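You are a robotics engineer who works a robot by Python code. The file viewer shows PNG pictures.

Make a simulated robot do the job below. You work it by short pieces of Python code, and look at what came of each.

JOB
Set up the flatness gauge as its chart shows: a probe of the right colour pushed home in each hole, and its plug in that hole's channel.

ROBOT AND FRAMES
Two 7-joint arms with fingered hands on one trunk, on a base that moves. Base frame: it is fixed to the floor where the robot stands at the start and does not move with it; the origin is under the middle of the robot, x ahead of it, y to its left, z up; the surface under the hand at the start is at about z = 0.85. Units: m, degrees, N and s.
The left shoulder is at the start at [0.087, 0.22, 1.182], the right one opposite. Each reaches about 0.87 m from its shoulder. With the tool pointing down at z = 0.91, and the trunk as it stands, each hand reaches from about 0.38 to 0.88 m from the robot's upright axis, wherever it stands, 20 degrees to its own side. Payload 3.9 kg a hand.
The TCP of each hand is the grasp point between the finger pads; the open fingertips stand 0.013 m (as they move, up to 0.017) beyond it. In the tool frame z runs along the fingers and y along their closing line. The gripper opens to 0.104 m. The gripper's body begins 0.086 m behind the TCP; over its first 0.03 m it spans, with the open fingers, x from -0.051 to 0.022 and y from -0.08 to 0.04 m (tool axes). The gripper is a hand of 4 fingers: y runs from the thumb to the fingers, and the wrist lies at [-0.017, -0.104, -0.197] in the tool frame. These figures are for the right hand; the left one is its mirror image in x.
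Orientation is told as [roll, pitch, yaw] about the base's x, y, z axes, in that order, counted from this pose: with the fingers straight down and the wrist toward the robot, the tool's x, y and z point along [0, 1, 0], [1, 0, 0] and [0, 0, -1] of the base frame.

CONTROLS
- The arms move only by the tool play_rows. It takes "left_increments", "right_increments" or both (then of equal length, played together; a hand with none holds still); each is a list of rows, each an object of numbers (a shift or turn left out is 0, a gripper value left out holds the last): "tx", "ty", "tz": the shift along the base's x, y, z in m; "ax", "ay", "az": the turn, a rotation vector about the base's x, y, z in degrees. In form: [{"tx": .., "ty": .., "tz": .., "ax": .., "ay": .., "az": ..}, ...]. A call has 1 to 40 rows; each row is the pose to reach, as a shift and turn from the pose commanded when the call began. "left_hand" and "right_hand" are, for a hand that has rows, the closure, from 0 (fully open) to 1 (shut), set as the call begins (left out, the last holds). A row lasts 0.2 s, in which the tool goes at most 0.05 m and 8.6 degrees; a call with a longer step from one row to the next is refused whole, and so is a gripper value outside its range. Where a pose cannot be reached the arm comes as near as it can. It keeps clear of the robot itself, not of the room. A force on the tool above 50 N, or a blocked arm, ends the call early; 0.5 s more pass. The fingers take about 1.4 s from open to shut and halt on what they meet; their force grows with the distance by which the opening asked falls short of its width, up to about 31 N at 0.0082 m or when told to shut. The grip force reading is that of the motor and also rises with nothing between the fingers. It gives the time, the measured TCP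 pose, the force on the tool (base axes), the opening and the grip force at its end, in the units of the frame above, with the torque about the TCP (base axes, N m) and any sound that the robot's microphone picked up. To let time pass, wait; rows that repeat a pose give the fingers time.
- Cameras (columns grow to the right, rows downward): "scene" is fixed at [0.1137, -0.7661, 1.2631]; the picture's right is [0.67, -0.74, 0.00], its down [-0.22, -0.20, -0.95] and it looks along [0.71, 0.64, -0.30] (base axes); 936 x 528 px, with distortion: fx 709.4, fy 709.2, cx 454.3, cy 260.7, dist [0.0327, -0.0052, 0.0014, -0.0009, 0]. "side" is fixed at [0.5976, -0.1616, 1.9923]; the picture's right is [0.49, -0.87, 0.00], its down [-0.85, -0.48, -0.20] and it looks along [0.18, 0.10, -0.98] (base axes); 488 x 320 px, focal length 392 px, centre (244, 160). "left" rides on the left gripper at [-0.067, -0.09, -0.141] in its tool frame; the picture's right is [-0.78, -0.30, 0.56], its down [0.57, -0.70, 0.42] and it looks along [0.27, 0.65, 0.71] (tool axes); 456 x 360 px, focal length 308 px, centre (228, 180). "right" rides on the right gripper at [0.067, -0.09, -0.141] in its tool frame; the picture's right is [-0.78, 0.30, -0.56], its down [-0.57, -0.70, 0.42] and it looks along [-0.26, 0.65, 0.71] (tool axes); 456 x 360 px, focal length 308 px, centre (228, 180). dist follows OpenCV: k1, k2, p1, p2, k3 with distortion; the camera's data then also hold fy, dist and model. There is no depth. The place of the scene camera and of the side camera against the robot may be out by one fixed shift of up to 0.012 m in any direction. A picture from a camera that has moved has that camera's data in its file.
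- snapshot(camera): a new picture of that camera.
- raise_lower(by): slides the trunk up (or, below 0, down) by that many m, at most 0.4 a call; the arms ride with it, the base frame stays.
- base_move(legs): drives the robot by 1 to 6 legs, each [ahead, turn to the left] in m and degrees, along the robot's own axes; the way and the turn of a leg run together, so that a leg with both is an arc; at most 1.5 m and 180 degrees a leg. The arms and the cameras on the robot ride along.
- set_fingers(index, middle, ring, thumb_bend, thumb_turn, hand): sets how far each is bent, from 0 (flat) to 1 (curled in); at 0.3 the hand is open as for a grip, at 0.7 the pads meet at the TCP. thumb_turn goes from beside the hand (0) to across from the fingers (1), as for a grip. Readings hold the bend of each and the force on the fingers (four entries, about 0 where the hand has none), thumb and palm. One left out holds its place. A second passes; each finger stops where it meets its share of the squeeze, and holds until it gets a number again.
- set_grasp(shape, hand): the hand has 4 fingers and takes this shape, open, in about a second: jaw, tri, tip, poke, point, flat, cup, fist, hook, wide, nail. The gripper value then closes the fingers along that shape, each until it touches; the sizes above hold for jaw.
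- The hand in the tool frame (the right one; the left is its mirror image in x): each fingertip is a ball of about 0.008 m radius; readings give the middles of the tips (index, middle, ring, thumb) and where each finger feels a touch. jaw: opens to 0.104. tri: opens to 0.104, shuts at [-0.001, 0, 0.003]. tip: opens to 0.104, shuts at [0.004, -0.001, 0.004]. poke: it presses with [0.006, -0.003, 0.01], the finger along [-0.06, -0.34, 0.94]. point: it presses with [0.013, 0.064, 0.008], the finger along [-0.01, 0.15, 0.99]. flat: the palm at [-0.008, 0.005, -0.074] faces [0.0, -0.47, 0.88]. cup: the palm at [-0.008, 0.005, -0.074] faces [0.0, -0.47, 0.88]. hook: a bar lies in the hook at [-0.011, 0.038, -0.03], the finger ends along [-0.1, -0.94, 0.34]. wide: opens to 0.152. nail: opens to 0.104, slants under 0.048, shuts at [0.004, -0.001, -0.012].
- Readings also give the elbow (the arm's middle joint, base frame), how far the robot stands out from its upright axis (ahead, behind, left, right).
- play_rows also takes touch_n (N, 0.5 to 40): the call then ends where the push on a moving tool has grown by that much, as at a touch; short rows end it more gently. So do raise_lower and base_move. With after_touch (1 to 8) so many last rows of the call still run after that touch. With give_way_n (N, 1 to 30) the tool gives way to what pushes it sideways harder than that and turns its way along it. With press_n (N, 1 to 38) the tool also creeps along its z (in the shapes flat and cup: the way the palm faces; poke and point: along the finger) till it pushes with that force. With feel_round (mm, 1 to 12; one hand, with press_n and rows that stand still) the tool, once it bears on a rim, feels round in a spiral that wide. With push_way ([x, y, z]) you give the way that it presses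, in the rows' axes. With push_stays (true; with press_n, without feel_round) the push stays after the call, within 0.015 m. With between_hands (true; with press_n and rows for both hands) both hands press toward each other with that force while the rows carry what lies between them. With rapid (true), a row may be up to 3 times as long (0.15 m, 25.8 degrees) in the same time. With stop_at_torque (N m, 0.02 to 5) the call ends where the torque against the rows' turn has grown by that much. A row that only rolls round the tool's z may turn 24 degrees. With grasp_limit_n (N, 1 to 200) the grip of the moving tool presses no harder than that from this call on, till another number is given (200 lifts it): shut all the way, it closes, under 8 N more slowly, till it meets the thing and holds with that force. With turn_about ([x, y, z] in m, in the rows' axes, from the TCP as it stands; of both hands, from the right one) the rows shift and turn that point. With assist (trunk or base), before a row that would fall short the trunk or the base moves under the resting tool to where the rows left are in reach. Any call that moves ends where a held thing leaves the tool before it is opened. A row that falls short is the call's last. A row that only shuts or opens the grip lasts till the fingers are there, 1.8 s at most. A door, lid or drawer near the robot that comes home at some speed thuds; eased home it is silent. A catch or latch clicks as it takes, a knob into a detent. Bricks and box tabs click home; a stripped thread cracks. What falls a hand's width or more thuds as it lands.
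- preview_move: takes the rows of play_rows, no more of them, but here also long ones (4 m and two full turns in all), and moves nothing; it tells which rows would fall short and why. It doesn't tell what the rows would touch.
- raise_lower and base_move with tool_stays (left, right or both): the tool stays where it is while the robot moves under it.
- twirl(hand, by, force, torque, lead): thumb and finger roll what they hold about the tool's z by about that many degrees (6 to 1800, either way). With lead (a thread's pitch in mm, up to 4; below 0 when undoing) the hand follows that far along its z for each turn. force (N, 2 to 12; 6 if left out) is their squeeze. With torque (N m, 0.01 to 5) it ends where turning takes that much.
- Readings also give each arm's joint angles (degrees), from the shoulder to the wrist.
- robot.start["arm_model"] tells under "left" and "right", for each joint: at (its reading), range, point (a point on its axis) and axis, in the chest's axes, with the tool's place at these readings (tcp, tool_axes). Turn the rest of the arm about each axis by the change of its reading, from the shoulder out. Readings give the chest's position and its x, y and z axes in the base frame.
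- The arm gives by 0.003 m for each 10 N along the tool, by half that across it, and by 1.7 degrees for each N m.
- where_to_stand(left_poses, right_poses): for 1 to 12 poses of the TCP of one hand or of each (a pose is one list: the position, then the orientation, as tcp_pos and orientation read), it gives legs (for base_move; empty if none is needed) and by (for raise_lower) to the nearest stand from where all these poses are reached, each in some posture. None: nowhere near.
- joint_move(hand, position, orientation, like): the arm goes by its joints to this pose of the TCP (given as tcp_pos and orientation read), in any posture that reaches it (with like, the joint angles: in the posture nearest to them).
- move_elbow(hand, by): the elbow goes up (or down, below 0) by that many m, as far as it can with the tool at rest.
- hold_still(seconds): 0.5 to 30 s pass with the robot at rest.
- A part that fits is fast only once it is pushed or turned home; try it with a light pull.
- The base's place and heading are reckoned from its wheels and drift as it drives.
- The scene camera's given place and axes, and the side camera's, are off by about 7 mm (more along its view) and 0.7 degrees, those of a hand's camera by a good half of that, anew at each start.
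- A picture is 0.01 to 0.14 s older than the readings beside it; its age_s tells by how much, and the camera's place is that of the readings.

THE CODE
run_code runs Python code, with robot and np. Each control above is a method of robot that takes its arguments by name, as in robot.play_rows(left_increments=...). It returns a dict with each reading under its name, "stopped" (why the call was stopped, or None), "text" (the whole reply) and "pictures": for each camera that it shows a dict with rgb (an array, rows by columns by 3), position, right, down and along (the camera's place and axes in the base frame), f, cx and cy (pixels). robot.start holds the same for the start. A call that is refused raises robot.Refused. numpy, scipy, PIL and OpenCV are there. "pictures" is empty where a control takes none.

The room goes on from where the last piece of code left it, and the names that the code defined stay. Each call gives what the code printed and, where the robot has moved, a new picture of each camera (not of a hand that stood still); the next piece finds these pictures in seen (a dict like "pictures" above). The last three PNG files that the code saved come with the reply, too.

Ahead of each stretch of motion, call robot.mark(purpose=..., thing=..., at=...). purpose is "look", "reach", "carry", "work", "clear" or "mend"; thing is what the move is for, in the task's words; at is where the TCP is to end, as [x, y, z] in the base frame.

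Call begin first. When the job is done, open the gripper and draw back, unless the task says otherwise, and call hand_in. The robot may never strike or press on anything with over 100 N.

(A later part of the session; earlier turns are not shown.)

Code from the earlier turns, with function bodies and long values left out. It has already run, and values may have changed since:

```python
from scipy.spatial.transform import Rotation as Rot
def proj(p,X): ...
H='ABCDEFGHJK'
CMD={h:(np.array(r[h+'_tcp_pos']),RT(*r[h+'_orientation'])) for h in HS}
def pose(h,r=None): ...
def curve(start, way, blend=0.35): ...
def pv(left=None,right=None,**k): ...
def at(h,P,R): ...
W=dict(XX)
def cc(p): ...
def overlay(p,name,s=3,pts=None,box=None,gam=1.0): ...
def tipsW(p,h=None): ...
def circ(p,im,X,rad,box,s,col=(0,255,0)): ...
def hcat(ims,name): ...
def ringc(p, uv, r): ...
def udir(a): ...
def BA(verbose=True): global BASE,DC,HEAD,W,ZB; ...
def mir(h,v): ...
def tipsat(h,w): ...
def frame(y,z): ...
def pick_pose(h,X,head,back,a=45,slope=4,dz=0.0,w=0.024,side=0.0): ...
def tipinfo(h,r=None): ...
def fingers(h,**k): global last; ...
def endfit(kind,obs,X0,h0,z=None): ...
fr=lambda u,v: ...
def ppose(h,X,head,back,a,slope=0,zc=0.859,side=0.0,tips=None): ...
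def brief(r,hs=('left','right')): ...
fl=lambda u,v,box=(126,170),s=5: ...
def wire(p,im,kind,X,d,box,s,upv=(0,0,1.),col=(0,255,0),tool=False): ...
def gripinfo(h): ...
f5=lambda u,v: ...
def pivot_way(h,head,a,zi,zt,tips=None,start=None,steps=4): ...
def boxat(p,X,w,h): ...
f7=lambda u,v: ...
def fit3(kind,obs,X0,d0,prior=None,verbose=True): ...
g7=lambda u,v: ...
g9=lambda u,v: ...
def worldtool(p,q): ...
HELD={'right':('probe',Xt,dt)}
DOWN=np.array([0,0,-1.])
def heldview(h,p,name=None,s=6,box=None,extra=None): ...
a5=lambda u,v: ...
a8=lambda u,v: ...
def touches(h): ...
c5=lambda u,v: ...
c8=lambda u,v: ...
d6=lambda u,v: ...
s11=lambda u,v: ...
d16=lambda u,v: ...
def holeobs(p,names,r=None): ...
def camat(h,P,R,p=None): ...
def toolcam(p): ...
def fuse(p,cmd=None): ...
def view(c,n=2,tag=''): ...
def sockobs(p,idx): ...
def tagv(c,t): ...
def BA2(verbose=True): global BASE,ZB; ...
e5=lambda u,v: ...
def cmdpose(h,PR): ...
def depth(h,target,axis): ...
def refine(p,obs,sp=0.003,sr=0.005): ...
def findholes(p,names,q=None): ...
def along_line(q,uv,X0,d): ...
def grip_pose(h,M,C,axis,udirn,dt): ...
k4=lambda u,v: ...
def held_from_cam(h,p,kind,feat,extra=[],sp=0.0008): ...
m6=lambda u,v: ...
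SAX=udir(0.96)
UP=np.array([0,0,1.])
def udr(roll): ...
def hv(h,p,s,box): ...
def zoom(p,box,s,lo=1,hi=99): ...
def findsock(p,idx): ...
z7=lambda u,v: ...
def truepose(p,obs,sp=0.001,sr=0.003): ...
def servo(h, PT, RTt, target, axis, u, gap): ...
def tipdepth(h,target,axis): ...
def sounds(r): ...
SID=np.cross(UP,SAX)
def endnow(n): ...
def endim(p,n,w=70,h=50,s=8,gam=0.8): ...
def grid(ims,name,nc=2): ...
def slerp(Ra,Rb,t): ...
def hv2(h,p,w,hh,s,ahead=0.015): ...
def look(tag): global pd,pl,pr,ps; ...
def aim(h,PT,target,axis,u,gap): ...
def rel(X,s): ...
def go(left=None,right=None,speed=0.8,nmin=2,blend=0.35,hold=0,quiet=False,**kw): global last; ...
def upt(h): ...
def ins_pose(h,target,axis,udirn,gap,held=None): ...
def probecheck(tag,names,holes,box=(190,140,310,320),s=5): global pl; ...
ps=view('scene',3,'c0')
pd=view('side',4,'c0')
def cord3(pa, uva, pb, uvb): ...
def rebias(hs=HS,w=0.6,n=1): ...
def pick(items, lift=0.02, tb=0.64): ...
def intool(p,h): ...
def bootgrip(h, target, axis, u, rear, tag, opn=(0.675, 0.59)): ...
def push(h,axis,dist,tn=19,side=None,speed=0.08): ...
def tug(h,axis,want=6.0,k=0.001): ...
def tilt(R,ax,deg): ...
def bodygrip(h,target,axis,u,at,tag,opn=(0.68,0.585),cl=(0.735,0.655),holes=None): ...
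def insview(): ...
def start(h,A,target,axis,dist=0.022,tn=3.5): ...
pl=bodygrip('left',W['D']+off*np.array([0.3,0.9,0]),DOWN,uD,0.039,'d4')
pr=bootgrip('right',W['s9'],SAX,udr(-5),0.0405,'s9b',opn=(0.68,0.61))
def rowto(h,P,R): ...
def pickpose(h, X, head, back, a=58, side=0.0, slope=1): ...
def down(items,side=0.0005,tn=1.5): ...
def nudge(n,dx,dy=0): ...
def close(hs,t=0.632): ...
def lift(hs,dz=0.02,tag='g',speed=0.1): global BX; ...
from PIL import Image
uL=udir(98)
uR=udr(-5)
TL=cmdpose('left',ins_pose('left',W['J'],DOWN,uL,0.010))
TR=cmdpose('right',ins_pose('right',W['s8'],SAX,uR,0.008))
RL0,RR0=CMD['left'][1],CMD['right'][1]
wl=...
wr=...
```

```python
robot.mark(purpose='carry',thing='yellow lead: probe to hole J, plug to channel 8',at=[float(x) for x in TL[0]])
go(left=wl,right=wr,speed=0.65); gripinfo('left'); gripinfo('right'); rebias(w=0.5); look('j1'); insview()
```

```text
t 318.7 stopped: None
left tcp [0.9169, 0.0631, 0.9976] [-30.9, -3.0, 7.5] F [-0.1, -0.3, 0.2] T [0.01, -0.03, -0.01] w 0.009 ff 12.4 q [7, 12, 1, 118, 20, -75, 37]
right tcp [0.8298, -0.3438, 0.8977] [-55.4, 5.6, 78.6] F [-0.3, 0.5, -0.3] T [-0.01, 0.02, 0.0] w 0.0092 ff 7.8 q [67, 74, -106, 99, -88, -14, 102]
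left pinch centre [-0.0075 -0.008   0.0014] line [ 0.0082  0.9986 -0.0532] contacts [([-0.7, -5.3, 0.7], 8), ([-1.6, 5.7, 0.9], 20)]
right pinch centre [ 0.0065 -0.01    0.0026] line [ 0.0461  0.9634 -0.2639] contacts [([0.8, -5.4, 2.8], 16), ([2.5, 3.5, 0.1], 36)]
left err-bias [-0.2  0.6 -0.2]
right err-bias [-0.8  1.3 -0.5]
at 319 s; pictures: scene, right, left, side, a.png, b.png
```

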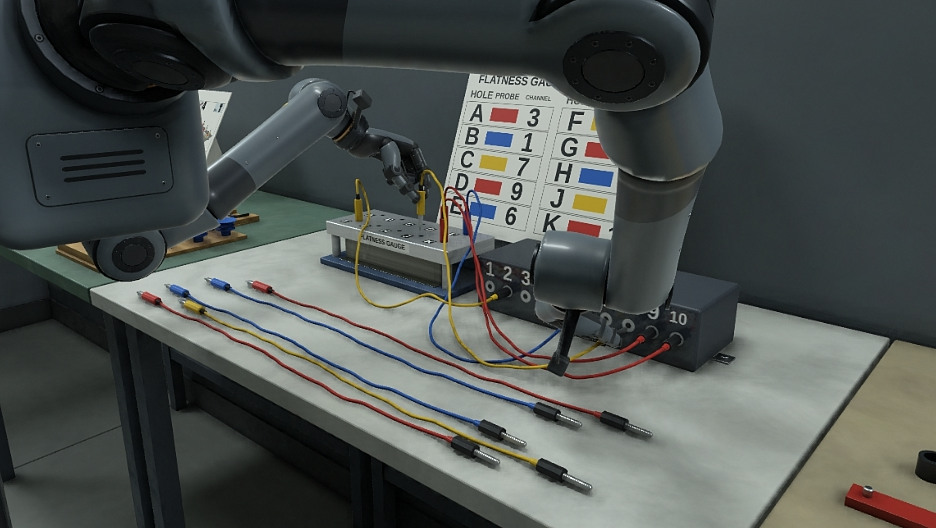

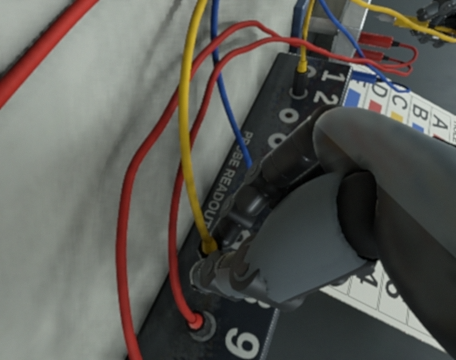

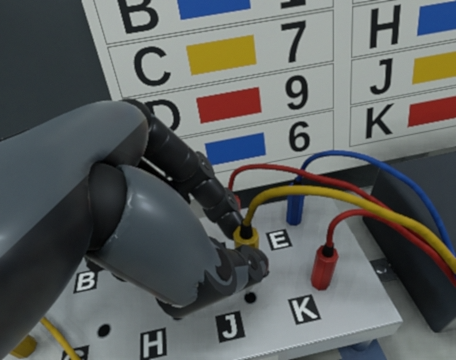

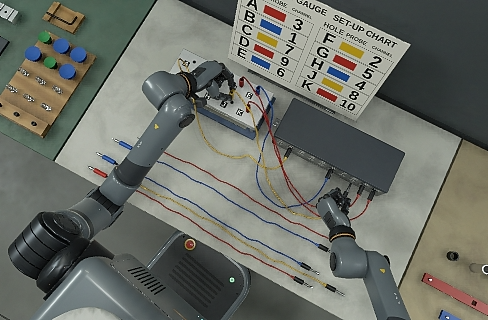

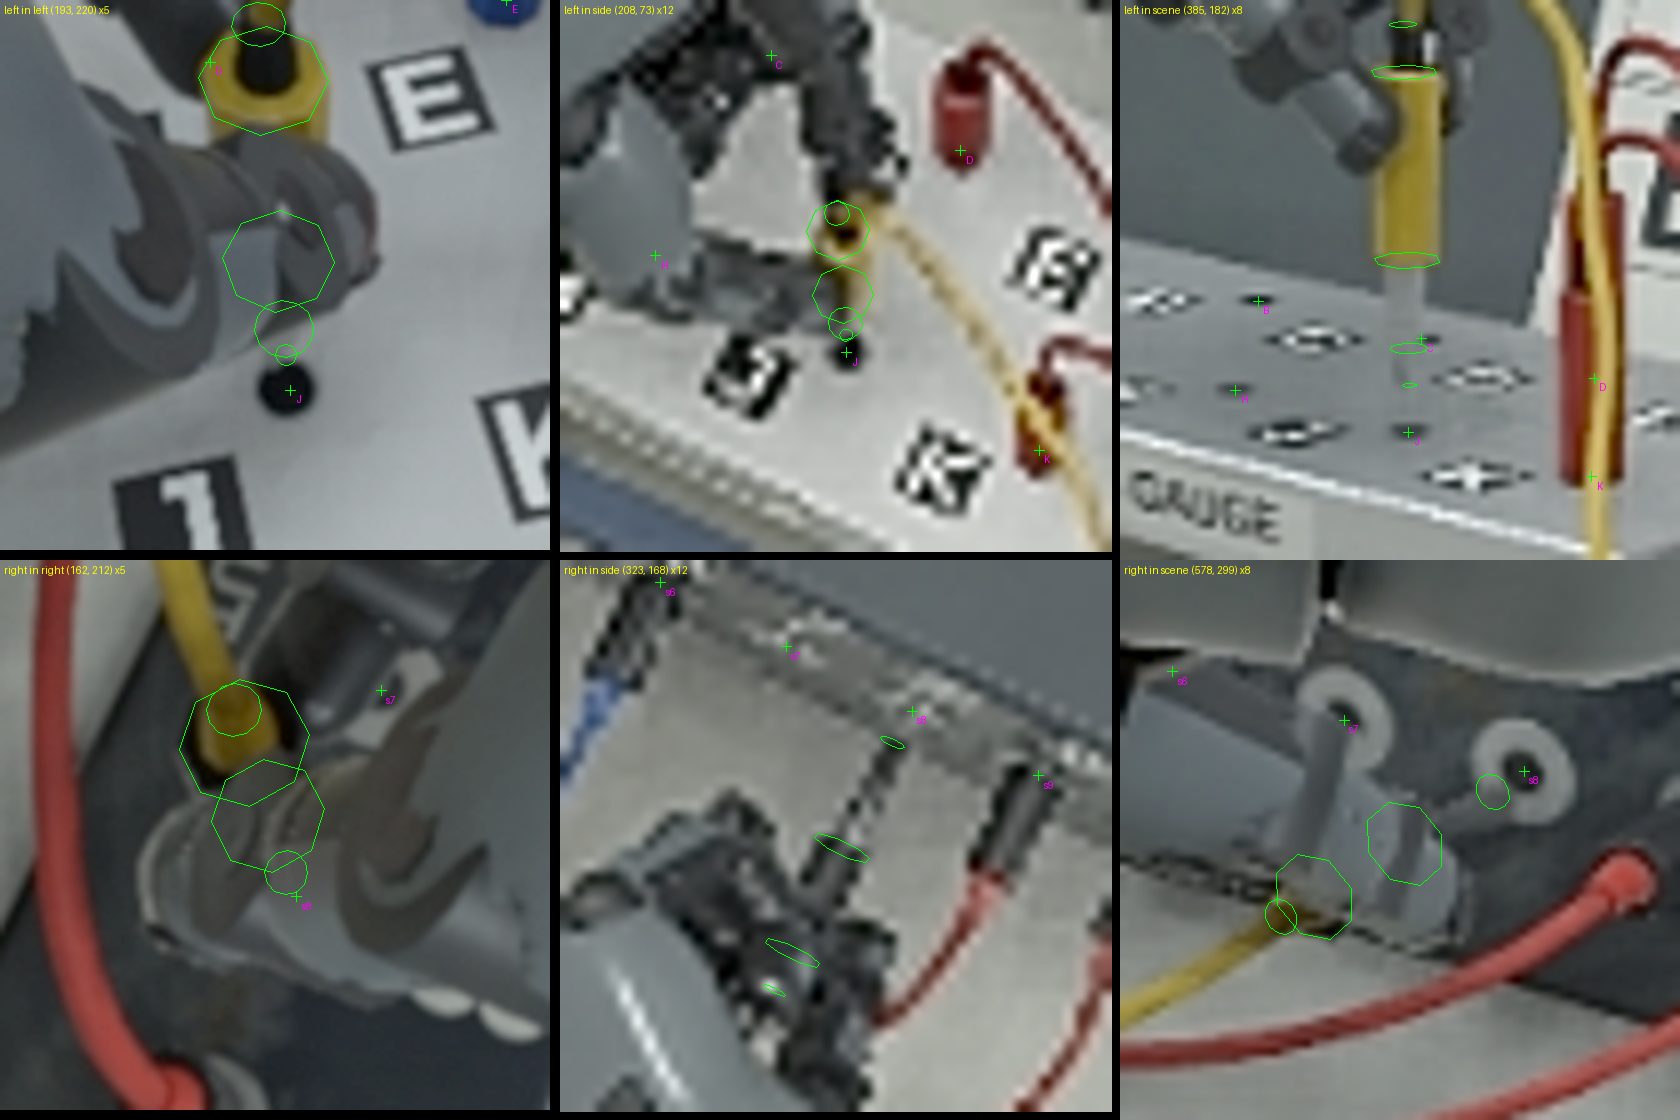

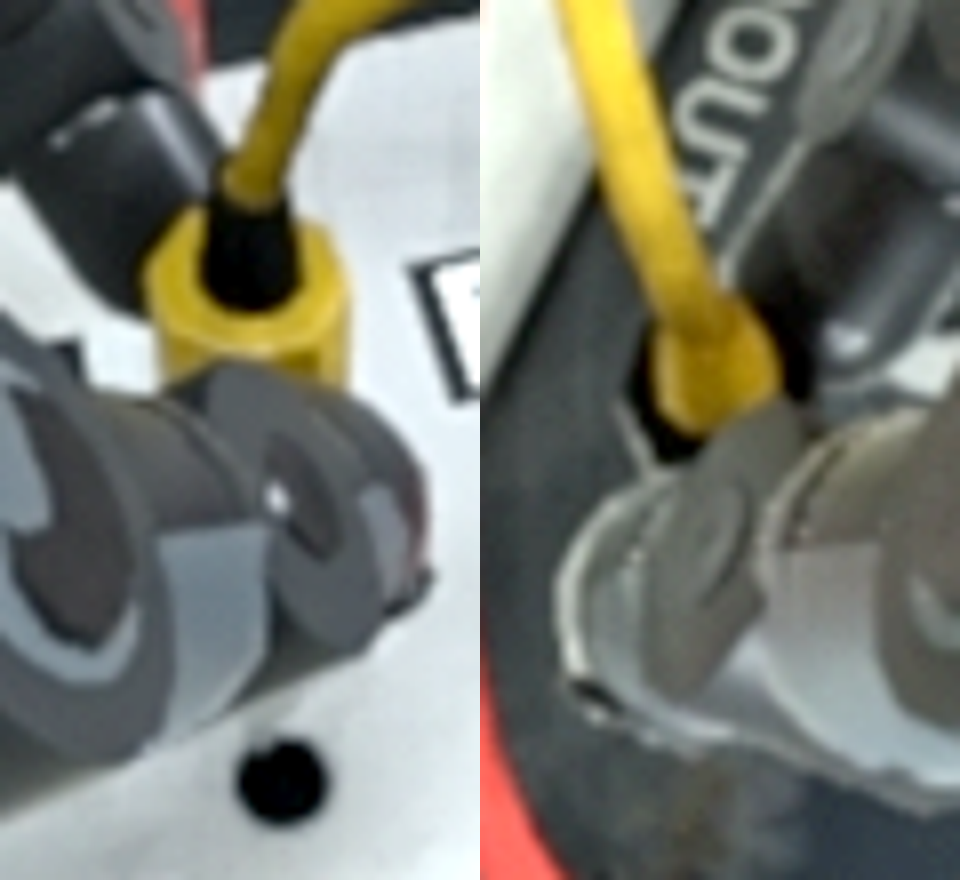

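```python
held_from_cam('left',pl,'probe',[('rear',(246.2,235.3),1.0),('boot',(245.9,224.5),1.2),('tip',(248.0,292.8),1.2)],extra=[(intool(ps,'left'),'front',(421.2,214.8),1.5),(intool(ps,'left'),'tip',(420.3,230.1),1.5),(intool(ps,'left'),'rear',(421,191),1.5)],sp=0.0015)
oL=findholes(pl,['J','G']); print(oL,{k:proj(cc(pl),W[k])[0] for k in oL}); PTL=truepose(pl,oL)
AL=aim('left',PTL,W['J'],DOWN,uL,0.003)
grid([zoom(pr,(185,215,240,275),10),zoom(ps,(595,305,645,355),12),zoom(pd,(330,170,370,210),15)],'a.png',3)
```

```text
probe [-0.0019 -0.0078  0.0135] [ 0.5416 -0.0615  0.8384] [-0.   0.3 -0.1 -0.2  0.  -0.1 -0.5 -0.1 -0.1  0.  -0.2  0.1  0.4 -0.2 -0.3]
pinch along -13.2 off [ 1.6 -0.3 -1.1] tilt 57.1
{'J': array([250.2504, 297.8154]), 'G': array([104.0858, 330.7153])} {'J': array([251.1713, 298.0314]), 'G': array([104.8142, 330.7946])}
refine [ 0.4 -0.  -0.2 -0.2  1.   0.4] res 0.2
left tip gap 10.0 off [-0.5  1.3  0. ] axis err 2.0 move [-0.4  0.6 -7.2] true-cmd [ 3.8 -4.8 -2.3]
at 319 s; pictures: a.png
```

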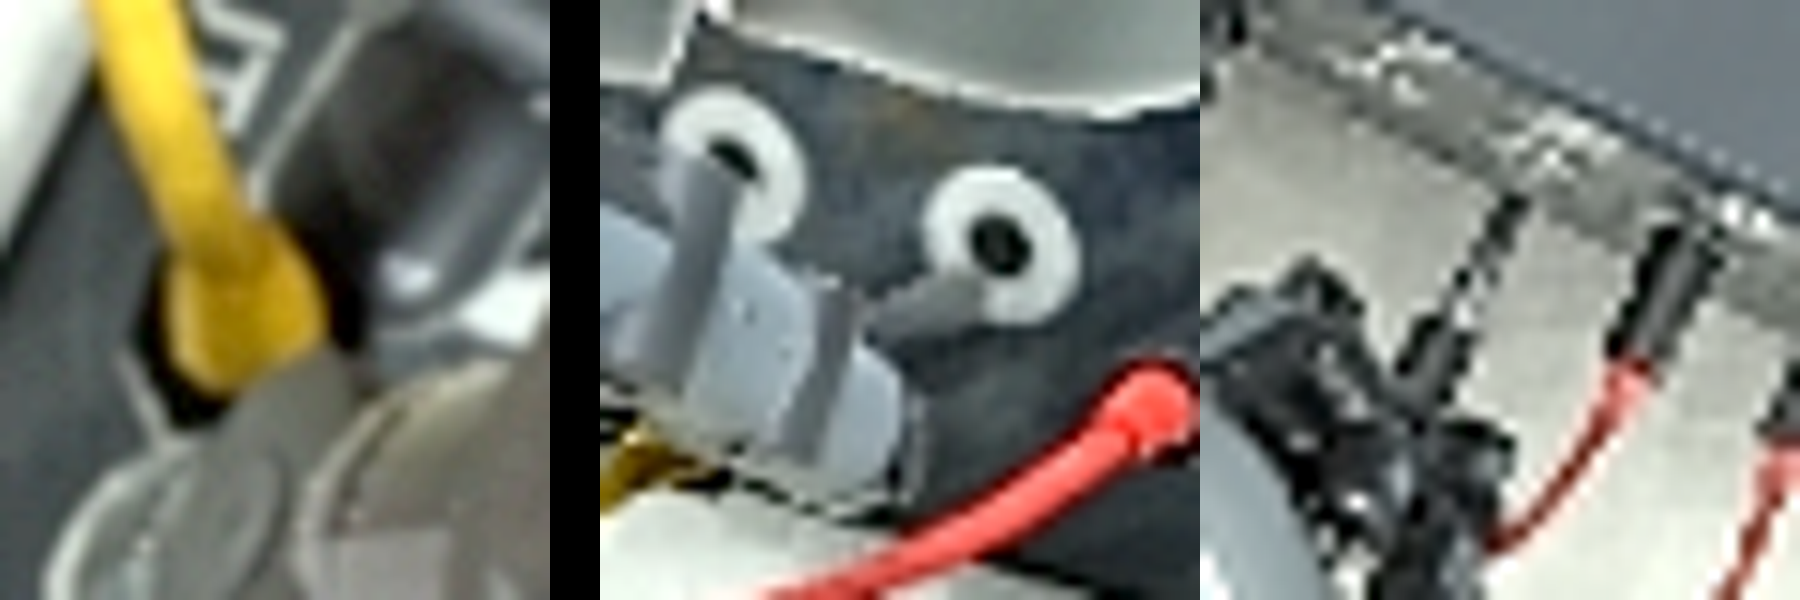

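```python
held_from_cam('right',pr,'plug',[('rear',(209.7,247.7),1.0),('boot',(207.4,240.6),1.0)],extra=[(intool(ps,'right'),'tip',(625.4,329.3),1.0),(intool(pd,'right'),'front',(346.3,191.7),1.2),(intool(pd,'right'),'tip',(351.1,183.3),1.2)],sp=0.0015)
robot.mark(purpose='work',thing='yellow probe into hole J',at=[float(x) for x in AL[0]+DOWN*0.03])
r=start('left',AL,W['J'],DOWN,dist=0.024,tn=4.0); print(r['left_wrist_force'])
```

```text
plug [ 0.0049 -0.0084  0.0104] [-0.5599  0.1951  0.8052] [-0.  -0.2  0.4  0.1 -0.  -0.4  0.2  0.4 -0.1  0.2 -1.1  0.4 -0.9]
pinch along -7.5 off [-2.6  0.6 -2. ] tilt 55.2
t 320.7 stopped: None
left tcp [0.9176, 0.0629, 0.967] [-32.9, -3.3, 8.3] F [0.6, 0.2, 1.8] T [-0.03, 0.01, 0.02] w 0.0093 ff 13.2 q [4, 13, 0, 116, 21, -68, 37]
tip in by 20.7 mm, off [0.4 0.2 0. ]
[13.4, 0.0, 0.0, 0.0, 13.2, 0.0]
left pinch centre [-0.0083 -0.0076  0.0015] line [ 0.0801  0.9948 -0.0632] contacts [([-0.8, -5.0, 0.6], 5), ([0.6, 5.4, 0.8], 12)]
[0.6, 0.2, 1.8]
at 321 s; pictures: scene, left, side
```

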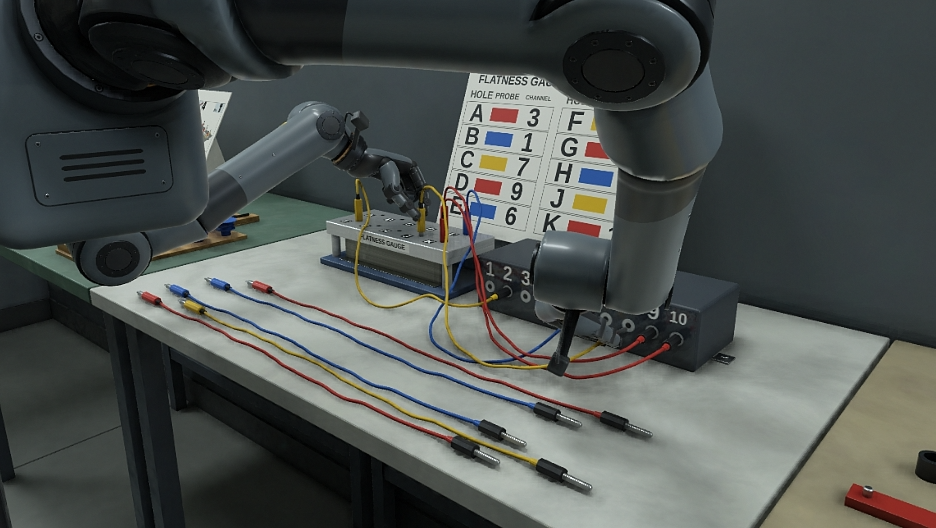

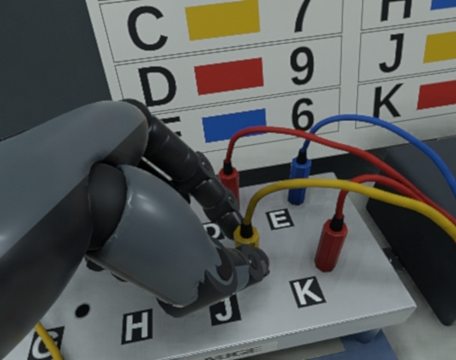

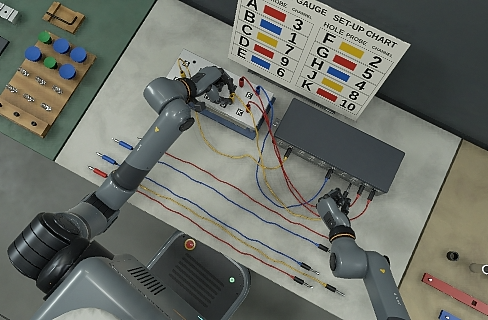

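```python
r=push('left',DOWN,0.02,tn=11.5); depth('left',W['J'],DOWN); print(r['text'][-300:])
```

```text
t 322.8 stopped: stopped in row 8 (left hand): the force on the tool changed by as much as was asked; the commanded pose now lies on the row's line, as far along as the tool got
left tcp [0.9167, 0.0647, 0.955] [-33.4, -3.7, 8.2] F [-1.0, 2.3, 1.5] T [0.0, 0.06, -0.05] w 0.0088 ff 13.0 q [3, 12, 0, 115, 22, -66, 36]
  | heard: snap
[12.5, 0.0, 0.0, 0.1, 13.1, 0.0] cmd [  0.5   0.2 -11.4] moved [ -0.9   1.8 -12. ]
left pinch centre [-0.009  -0.008   0.0011] line [ 0.1305  0.9908 -0.0367] contacts [([-1.6, -4.0, 0.7], 16), ([-0.2, 6.0, 0.0], 10)]
tip in by 32.7 mm, off [-0.   1.6  0. ]
est position: [0.2954, -0.0615, 1.2643]
chest axes: [[0.9844, -0.176, 0.0007], [0.176, 0.9844, 0.0001], [-0.0007, 0.0001, 1.0]]
heard: snap
stopped in row 8 (left hand): the force on the tool changed by as much as was asked; the commanded pose now lies on the row's line, as far along as the tool got
at 323 s; pictures: scene, left, side
```

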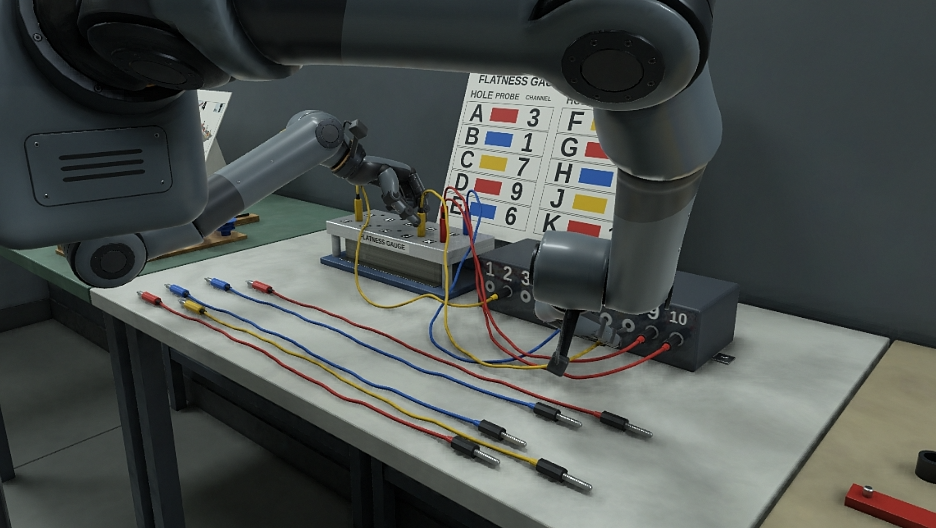

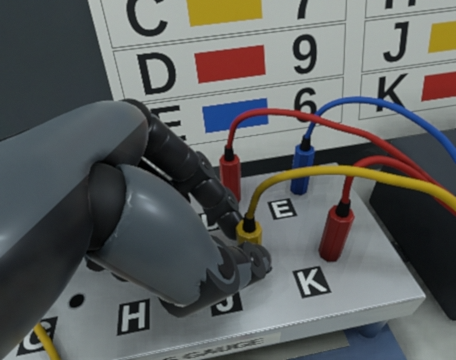

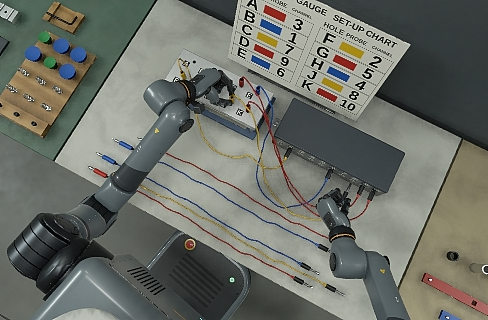

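```python
r=tug('left',DOWN,want=5.5)
F=np.array(r['left_wrist_force']); print(F)
if F[2]<-2.5:
    robot.mark(purpose='clear',thing='yellow probe in hole J',at=[float(x) for x in CMD['left'][0]])
    fingers('left',index=0.68,thumb_bend=0.58,thumb_turn=0.945)
    rebias(w=0.7)
    im,PT=probecheck('j2',['J','K'],['G']); im.save('a.png')
look('j2'); insview()
```

```text
t 324.2 stopped: None
left tcp [0.9166, 0.0643, 0.9624] [-33.3, -4.0, 8.2] F [-1.2, 1.6, -1.0] T [-0.01, 0.04, -0.01] w 0.0093 ff 7.3 q [3, 13, 0, 115, 22, -67, 36]
mean [-1.76, 0.07, -5.06] [6.8, 0.1, 0.0, 0.1, 7.8, 0.0] cmd [-0.6  1.4  7. ] moved [-0.1 -0.4  7.4]
left pinch centre [-0.0071 -0.0091  0.0029] line [-0.0042  0.9779 -0.209 ] contacts [([-2.1, -4.7, -0.1], 28), ([-0.8, 6.2, 0.4], 17)]
[-1.2  1.6 -1. ]
at 324 s; pictures: scene, left, side, a.png, b.png
```

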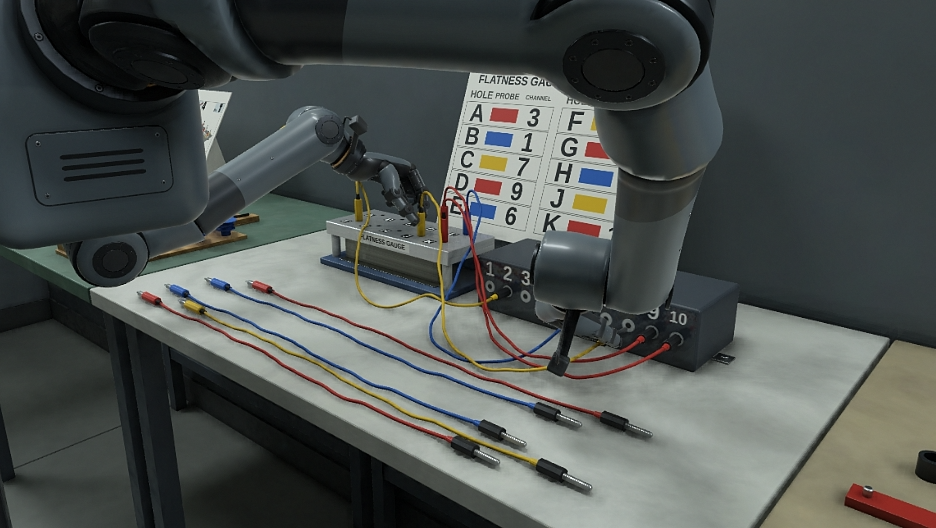

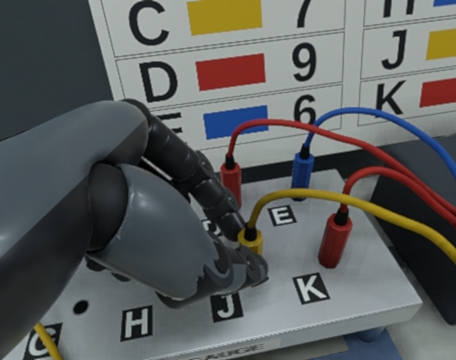

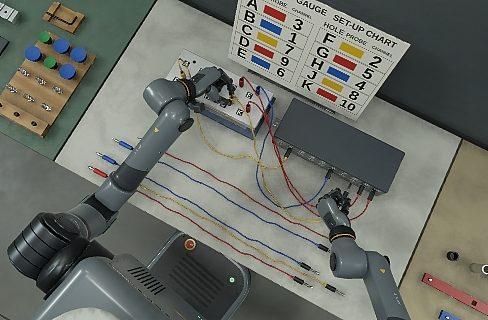

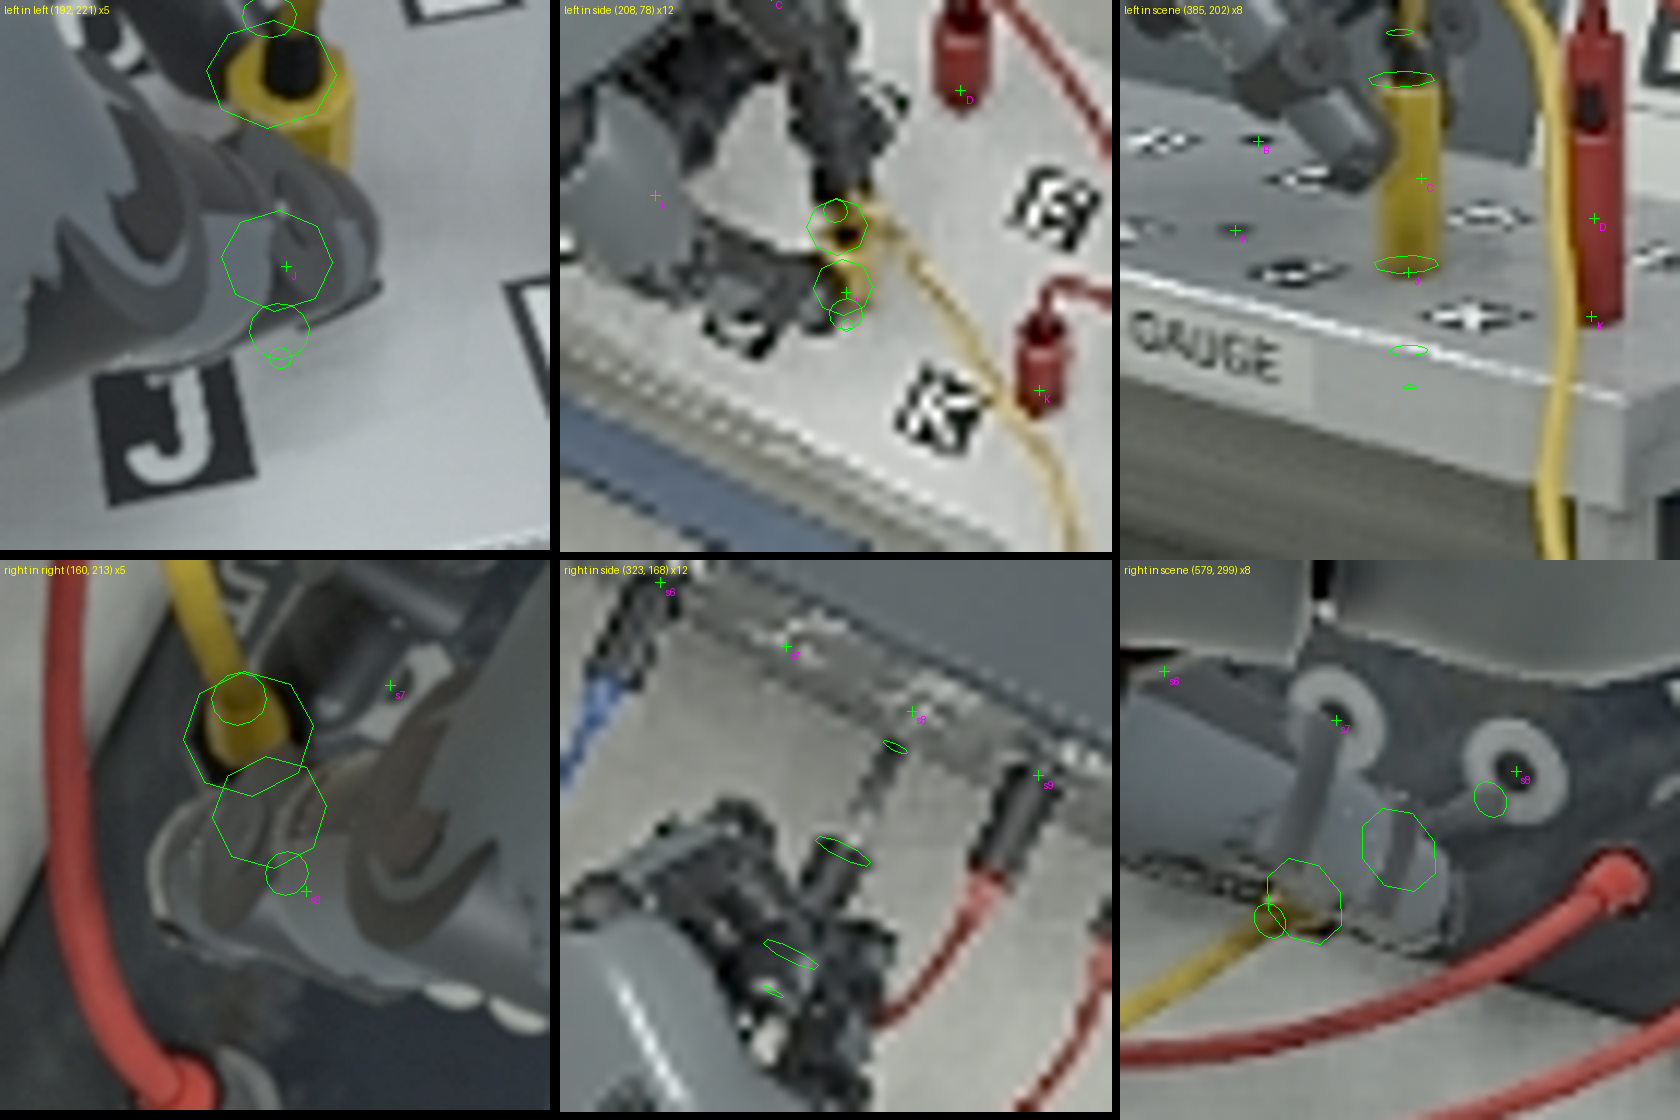

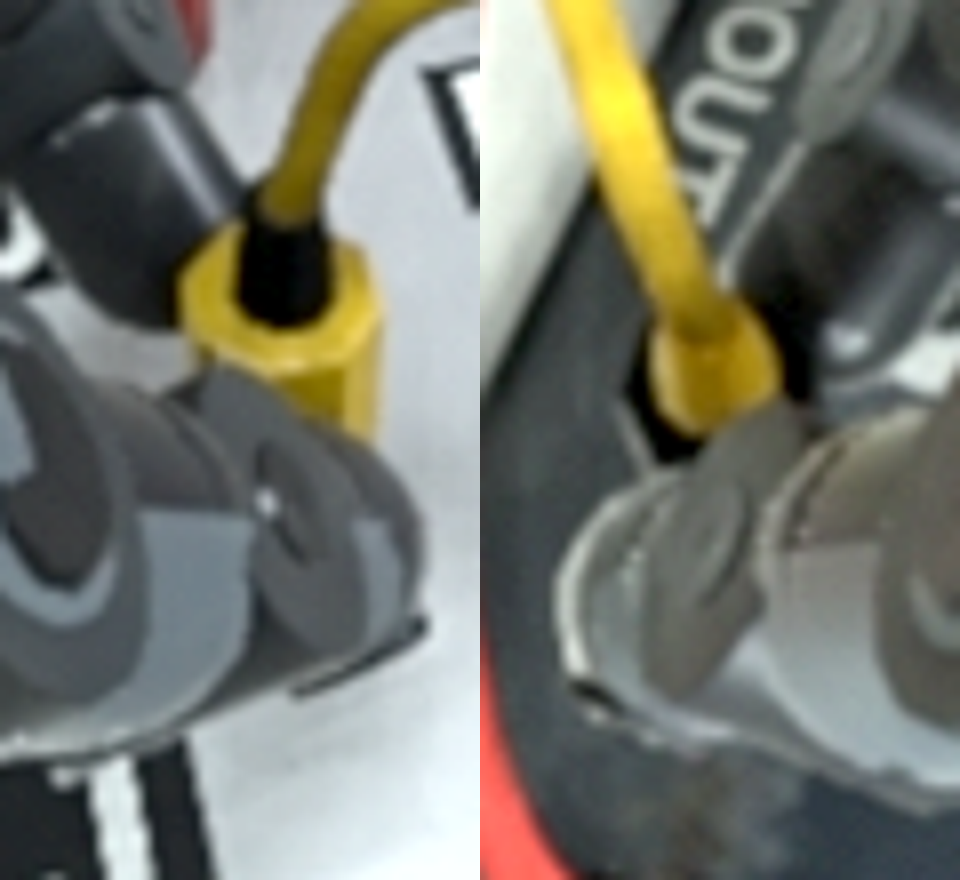

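```python
robot.mark(purpose='clear',thing='yellow probe in hole J',at=[float(x) for x in CMD['left'][0]])
fingers('left',index=0.68,thumb_bend=0.58,thumb_turn=0.945)
rebias(w=0.7)
look('j3')
held_from_cam('right',pr,'plug',[('rear',(209.7,247.7),1.0),('boot',(207.4,240.6),1.0)],extra=[(intool(ps,'right'),'tip',(625.4,329.3),1.0),(intool(pd,'right'),'front',(346.3,191.7),1.2),(intool(pd,'right'),'tip',(351.1,183.3),1.2)],sp=0.0015)
oR=findsock(pr,[3,4]); PTR=truepose(pr,oR); print('true-meas',np.round(1000*(PTR[0]-pose('right')[0]),1))
AR=aim('right',PTR,W['s8'],SAX,uR,0.003)
AR2=aim('right',tagv('right','j3')['pose'],W['s8'],SAX,uR,0.003)
grid([zoom(pr,(185,215,240,275),9),zoom(ps,(595,305,645,355),11),zoom(pd,(330,170,370,210),13),overlay(pr,None,5,pts={k:W[k] for k in W if k[0]=='s' and k[1].isdigit()},box=(240,60,340,170),gam=0.7)],'a.png',3)
```

```text
left w 0.0227 ff 0.1 bend [0.68, 1.0, 1.0, 0.59, 0.96] F [-0.3, -0.4, 0.5] stopped None
left index [0.9285 0.0574 0.9637] thumb [0.8921 0.0548 0.9609] tool [-0.0084  0.01    0.0041] [-0.006  -0.0265  0.0031] forces [0.0, 0.0, 0.0, 0.0, 0.0, 0.0] {}
left err-bias [ 0.9  0.2 -0.1]
right err-bias [-1.2  0.  -1.4]
plug [ 0.0046 -0.0083  0.0107] [-0.5667  0.1916  0.8014] [ 0.  -0.1  0.4  0.1 -0.  -0.3  0.2  0.4 -0.1  0.2 -1.1  0.3 -0.9]
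pinch along -8.0 off [-2.7  0.5 -2. ] tilt 54.7
{'s3': [0.1, -0.8], 's4': [-0.2, -1.0]}
refine [ 0.1  0.5  0.  -1.2 -0.1 -0.3] res 0.5
true-meas [ 0.6 -0.6  0.8]
right tip gap 8.6 off [ 0.  -1.  -1.7] axis err 1.4 move [ 5.3 -0.1  1.6] true-cmd [10.2 -0.2  0.7]
right tip gap 8.9 off [ 0.  -0.5 -2.1] axis err 1.4 move [ 5.6 -0.6  1.9] true-cmd [9.8 0.4 0.4]
at 325 s; pictures: scene, left, side, a.png
```

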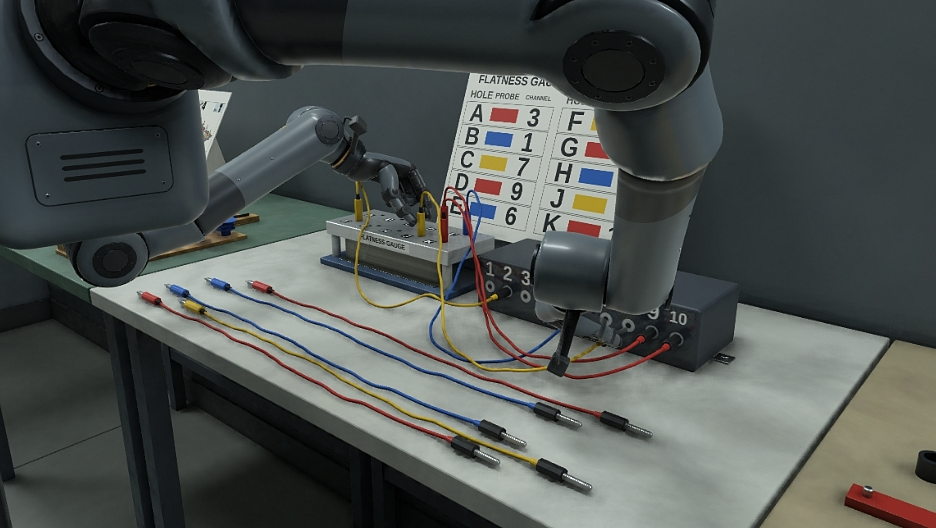

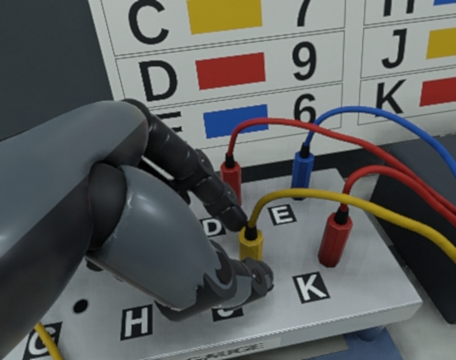

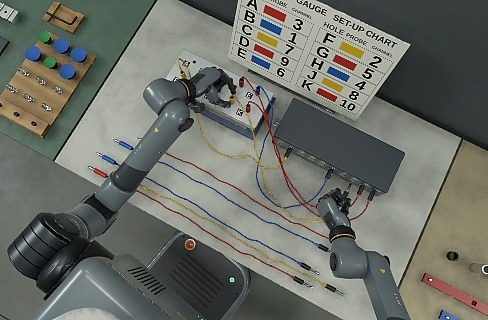

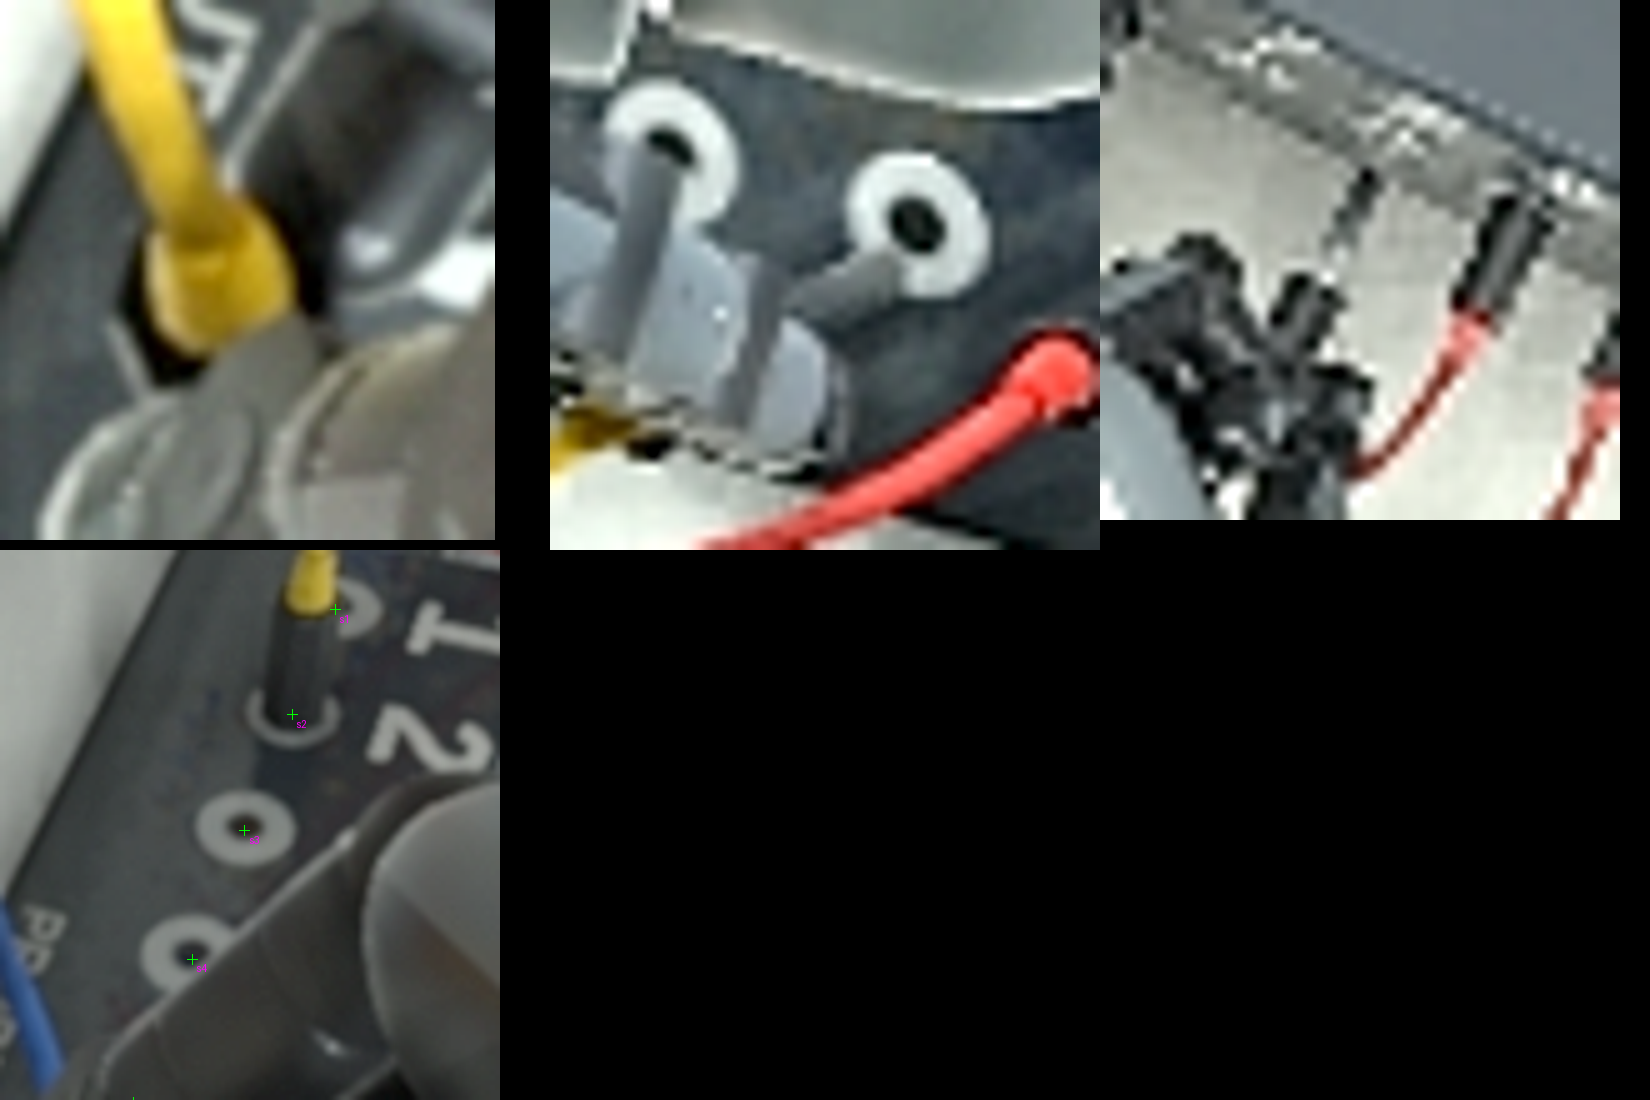

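```python
A=(0.3*AR[0]+0.7*AR2[0]+UP*0.0002,AR2[1])
robot.mark(purpose='work',thing='yellow plug into channel 8',at=[float(x) for x in A[0]+SAX*0.03])
r=start('right',A,W['s8'],SAX,dist=0.027,tn=8); look('j4')
grid([zoom(pr,(170,200,260,290),6),zoom(ps,(590,300,650,355),10),zoom(pd,(330,165,375,210),12)],'a.png',3)
```

```text
t 327.6 stopped: None
right tcp [0.8594, -0.346, 0.9008] [-55.3, 5.6, 79.9] F [-5.3, -3.2, -0.4] T [-0.06, 0.03, -0.01] w 0.0093 ff 9.0 q [74, 69, -110, 93, -101, -13, 120]
tip in by 21.4 mm, off [ 0.  -1.4  1.3]
[7.3, 0.0, 0.1, 0.0, 10.3, 0.0]
right pinch centre [ 0.0078 -0.0076  0.0007] line [-0.0725  0.9944 -0.0765] contacts [([0.5, -5.2, 2.3], 19), ([0.8, 6.4, -0.4], 11)]
at 328 s; pictures: scene, right, side, a.png
```

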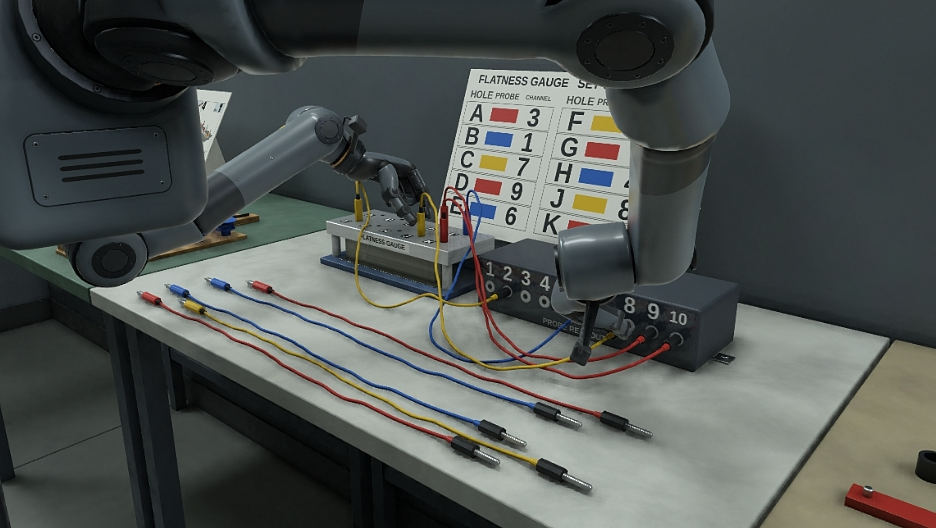

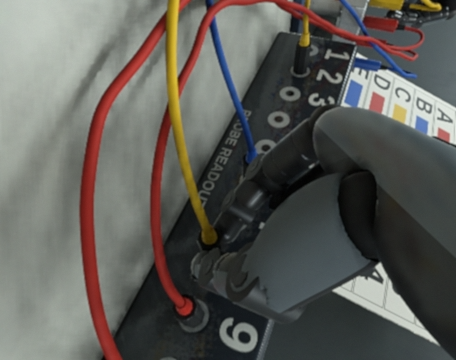

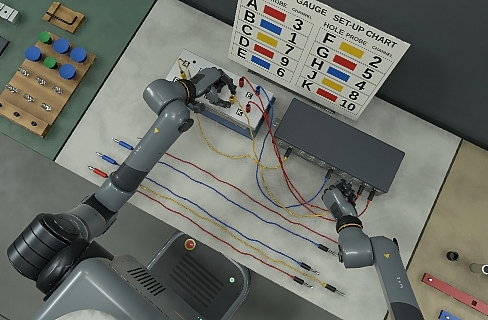

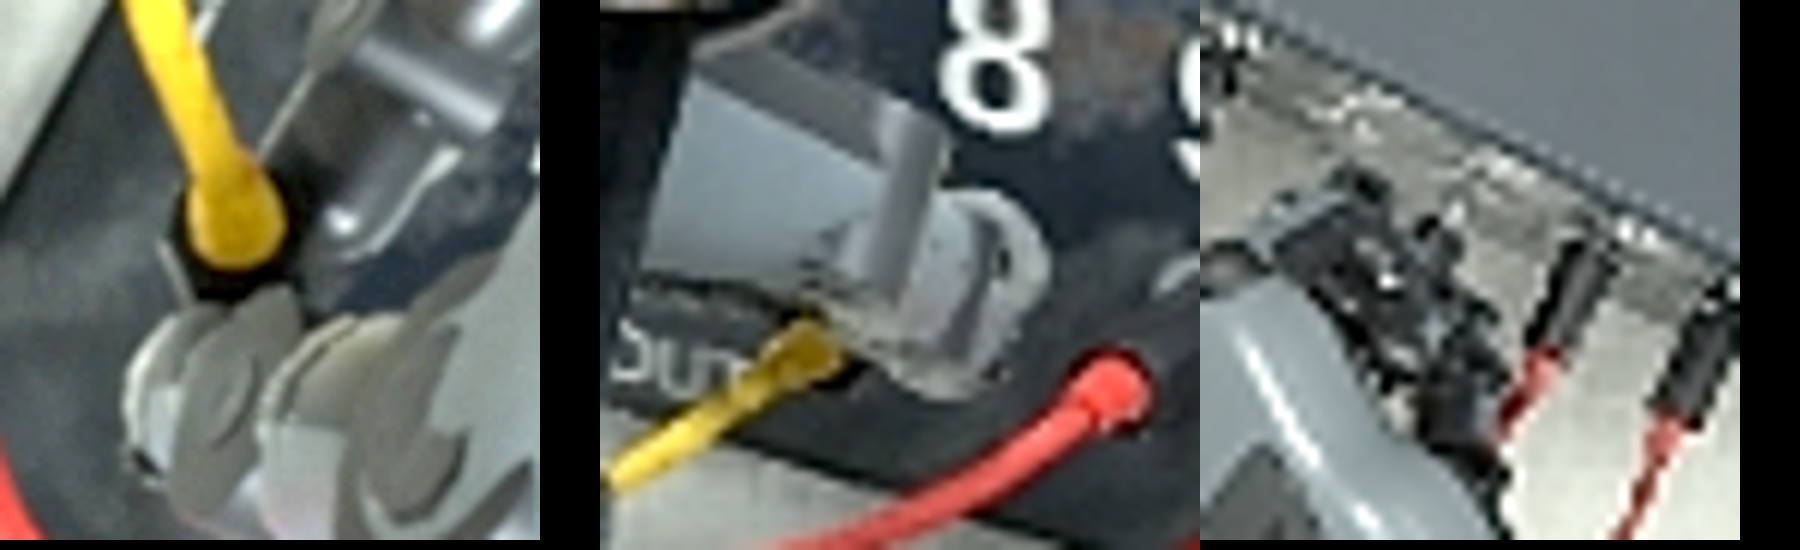

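```python
def axdepth(p,uv,s,off=0.0565):
    ds=np.linspace(0,0.03,301); X=np.array([W[s]-SAX*(off-d) for d in ds]); e=np.linalg.norm(proj(cc(p),X)-np.array(uv),axis=1); i=e.argmin(); return round(ds[i]*1000,1),round(e[i],1)
print(axdepth(ps,(613,334.6),'s8'),axdepth(pd,(330+238/12,165+222/12),'s8',0.0285),axdepth(pr,(209.2,237.5),'s8'))
print('ref s9',axdepth(ps,(641,339.3),'s9'),axdepth(pd,(330+345/12,165+352/12),'s9'))
```

```text
(np.float64(16.5), np.float64(0.1)) (np.float64(17.7), np.float64(1.0)) (np.float64(12.2), np.float64(2.7))
ref s9 (np.float64(26.8), np.float64(0.1)) (np.float64(29.3), np.float64(0.2))
at 328 s; pictures: none, as the robot has not moved
```

```python
robot.mark(purpose='work',thing='yellow plug into channel 8',at=[float(x) for x in CMD['right'][0]])
p=bootgrip('right',W['s8'],SAX,uR,rear=0.0565-0.0172,tag='j5',opn=(0.68,0.585))
zoom(p,(170,195,260,290),7).save('a.png')
```

```text
right w 0.0215 ff 0.0 bend [0.67, 1.0, 1.0, 0.59, 0.96] F [-0.3, -0.7, -0.3] stopped None
right index [ 0.8628 -0.3332  0.8892] thumb [ 0.8574 -0.3688  0.8946] tool [0.0086 0.0116 0.0042] [ 0.0064 -0.0248  0.0038] forces [0.0, 0.0, 0.0, 0.1, 0.1, 0.1] {}
right err-bias [0.4 0.5 0.7]
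right err-bias [-0.2 -0.3 -0.2]
right w 0.0022 ff 9.8 bend [0.72, 1.0, 1.0, 0.7, 0.97] F [0.3, 2.1, 0.7] stopped None
right index [ 0.8361 -0.349   0.8889] thumb [ 0.8386 -0.3659  0.8884] tool [0.0073 0.004  0.0009] [ 0.0079 -0.0129  0.0038] forces [10.4, 0.0, 0.1, 0.0, 9.2, 0.1] {'right_touch': [[0.0066, -0.0003, 0.0014], None, None, [0.0045, -0.007, 0.0046]]}
right pinch centre [ 0.0076 -0.0044  0.0024] line [-0.035  0.985 -0.169] contacts [([-0.7, -4.3, 0.5], 12), ([-3.4, 5.9, 0.8], 32)]
0 along,side,up [-48.8   6.2  -0.4]
3 along,side,up [-46.6 -10.7  -2.5]
at 331 s; pictures: scene, right, side, a.png
```

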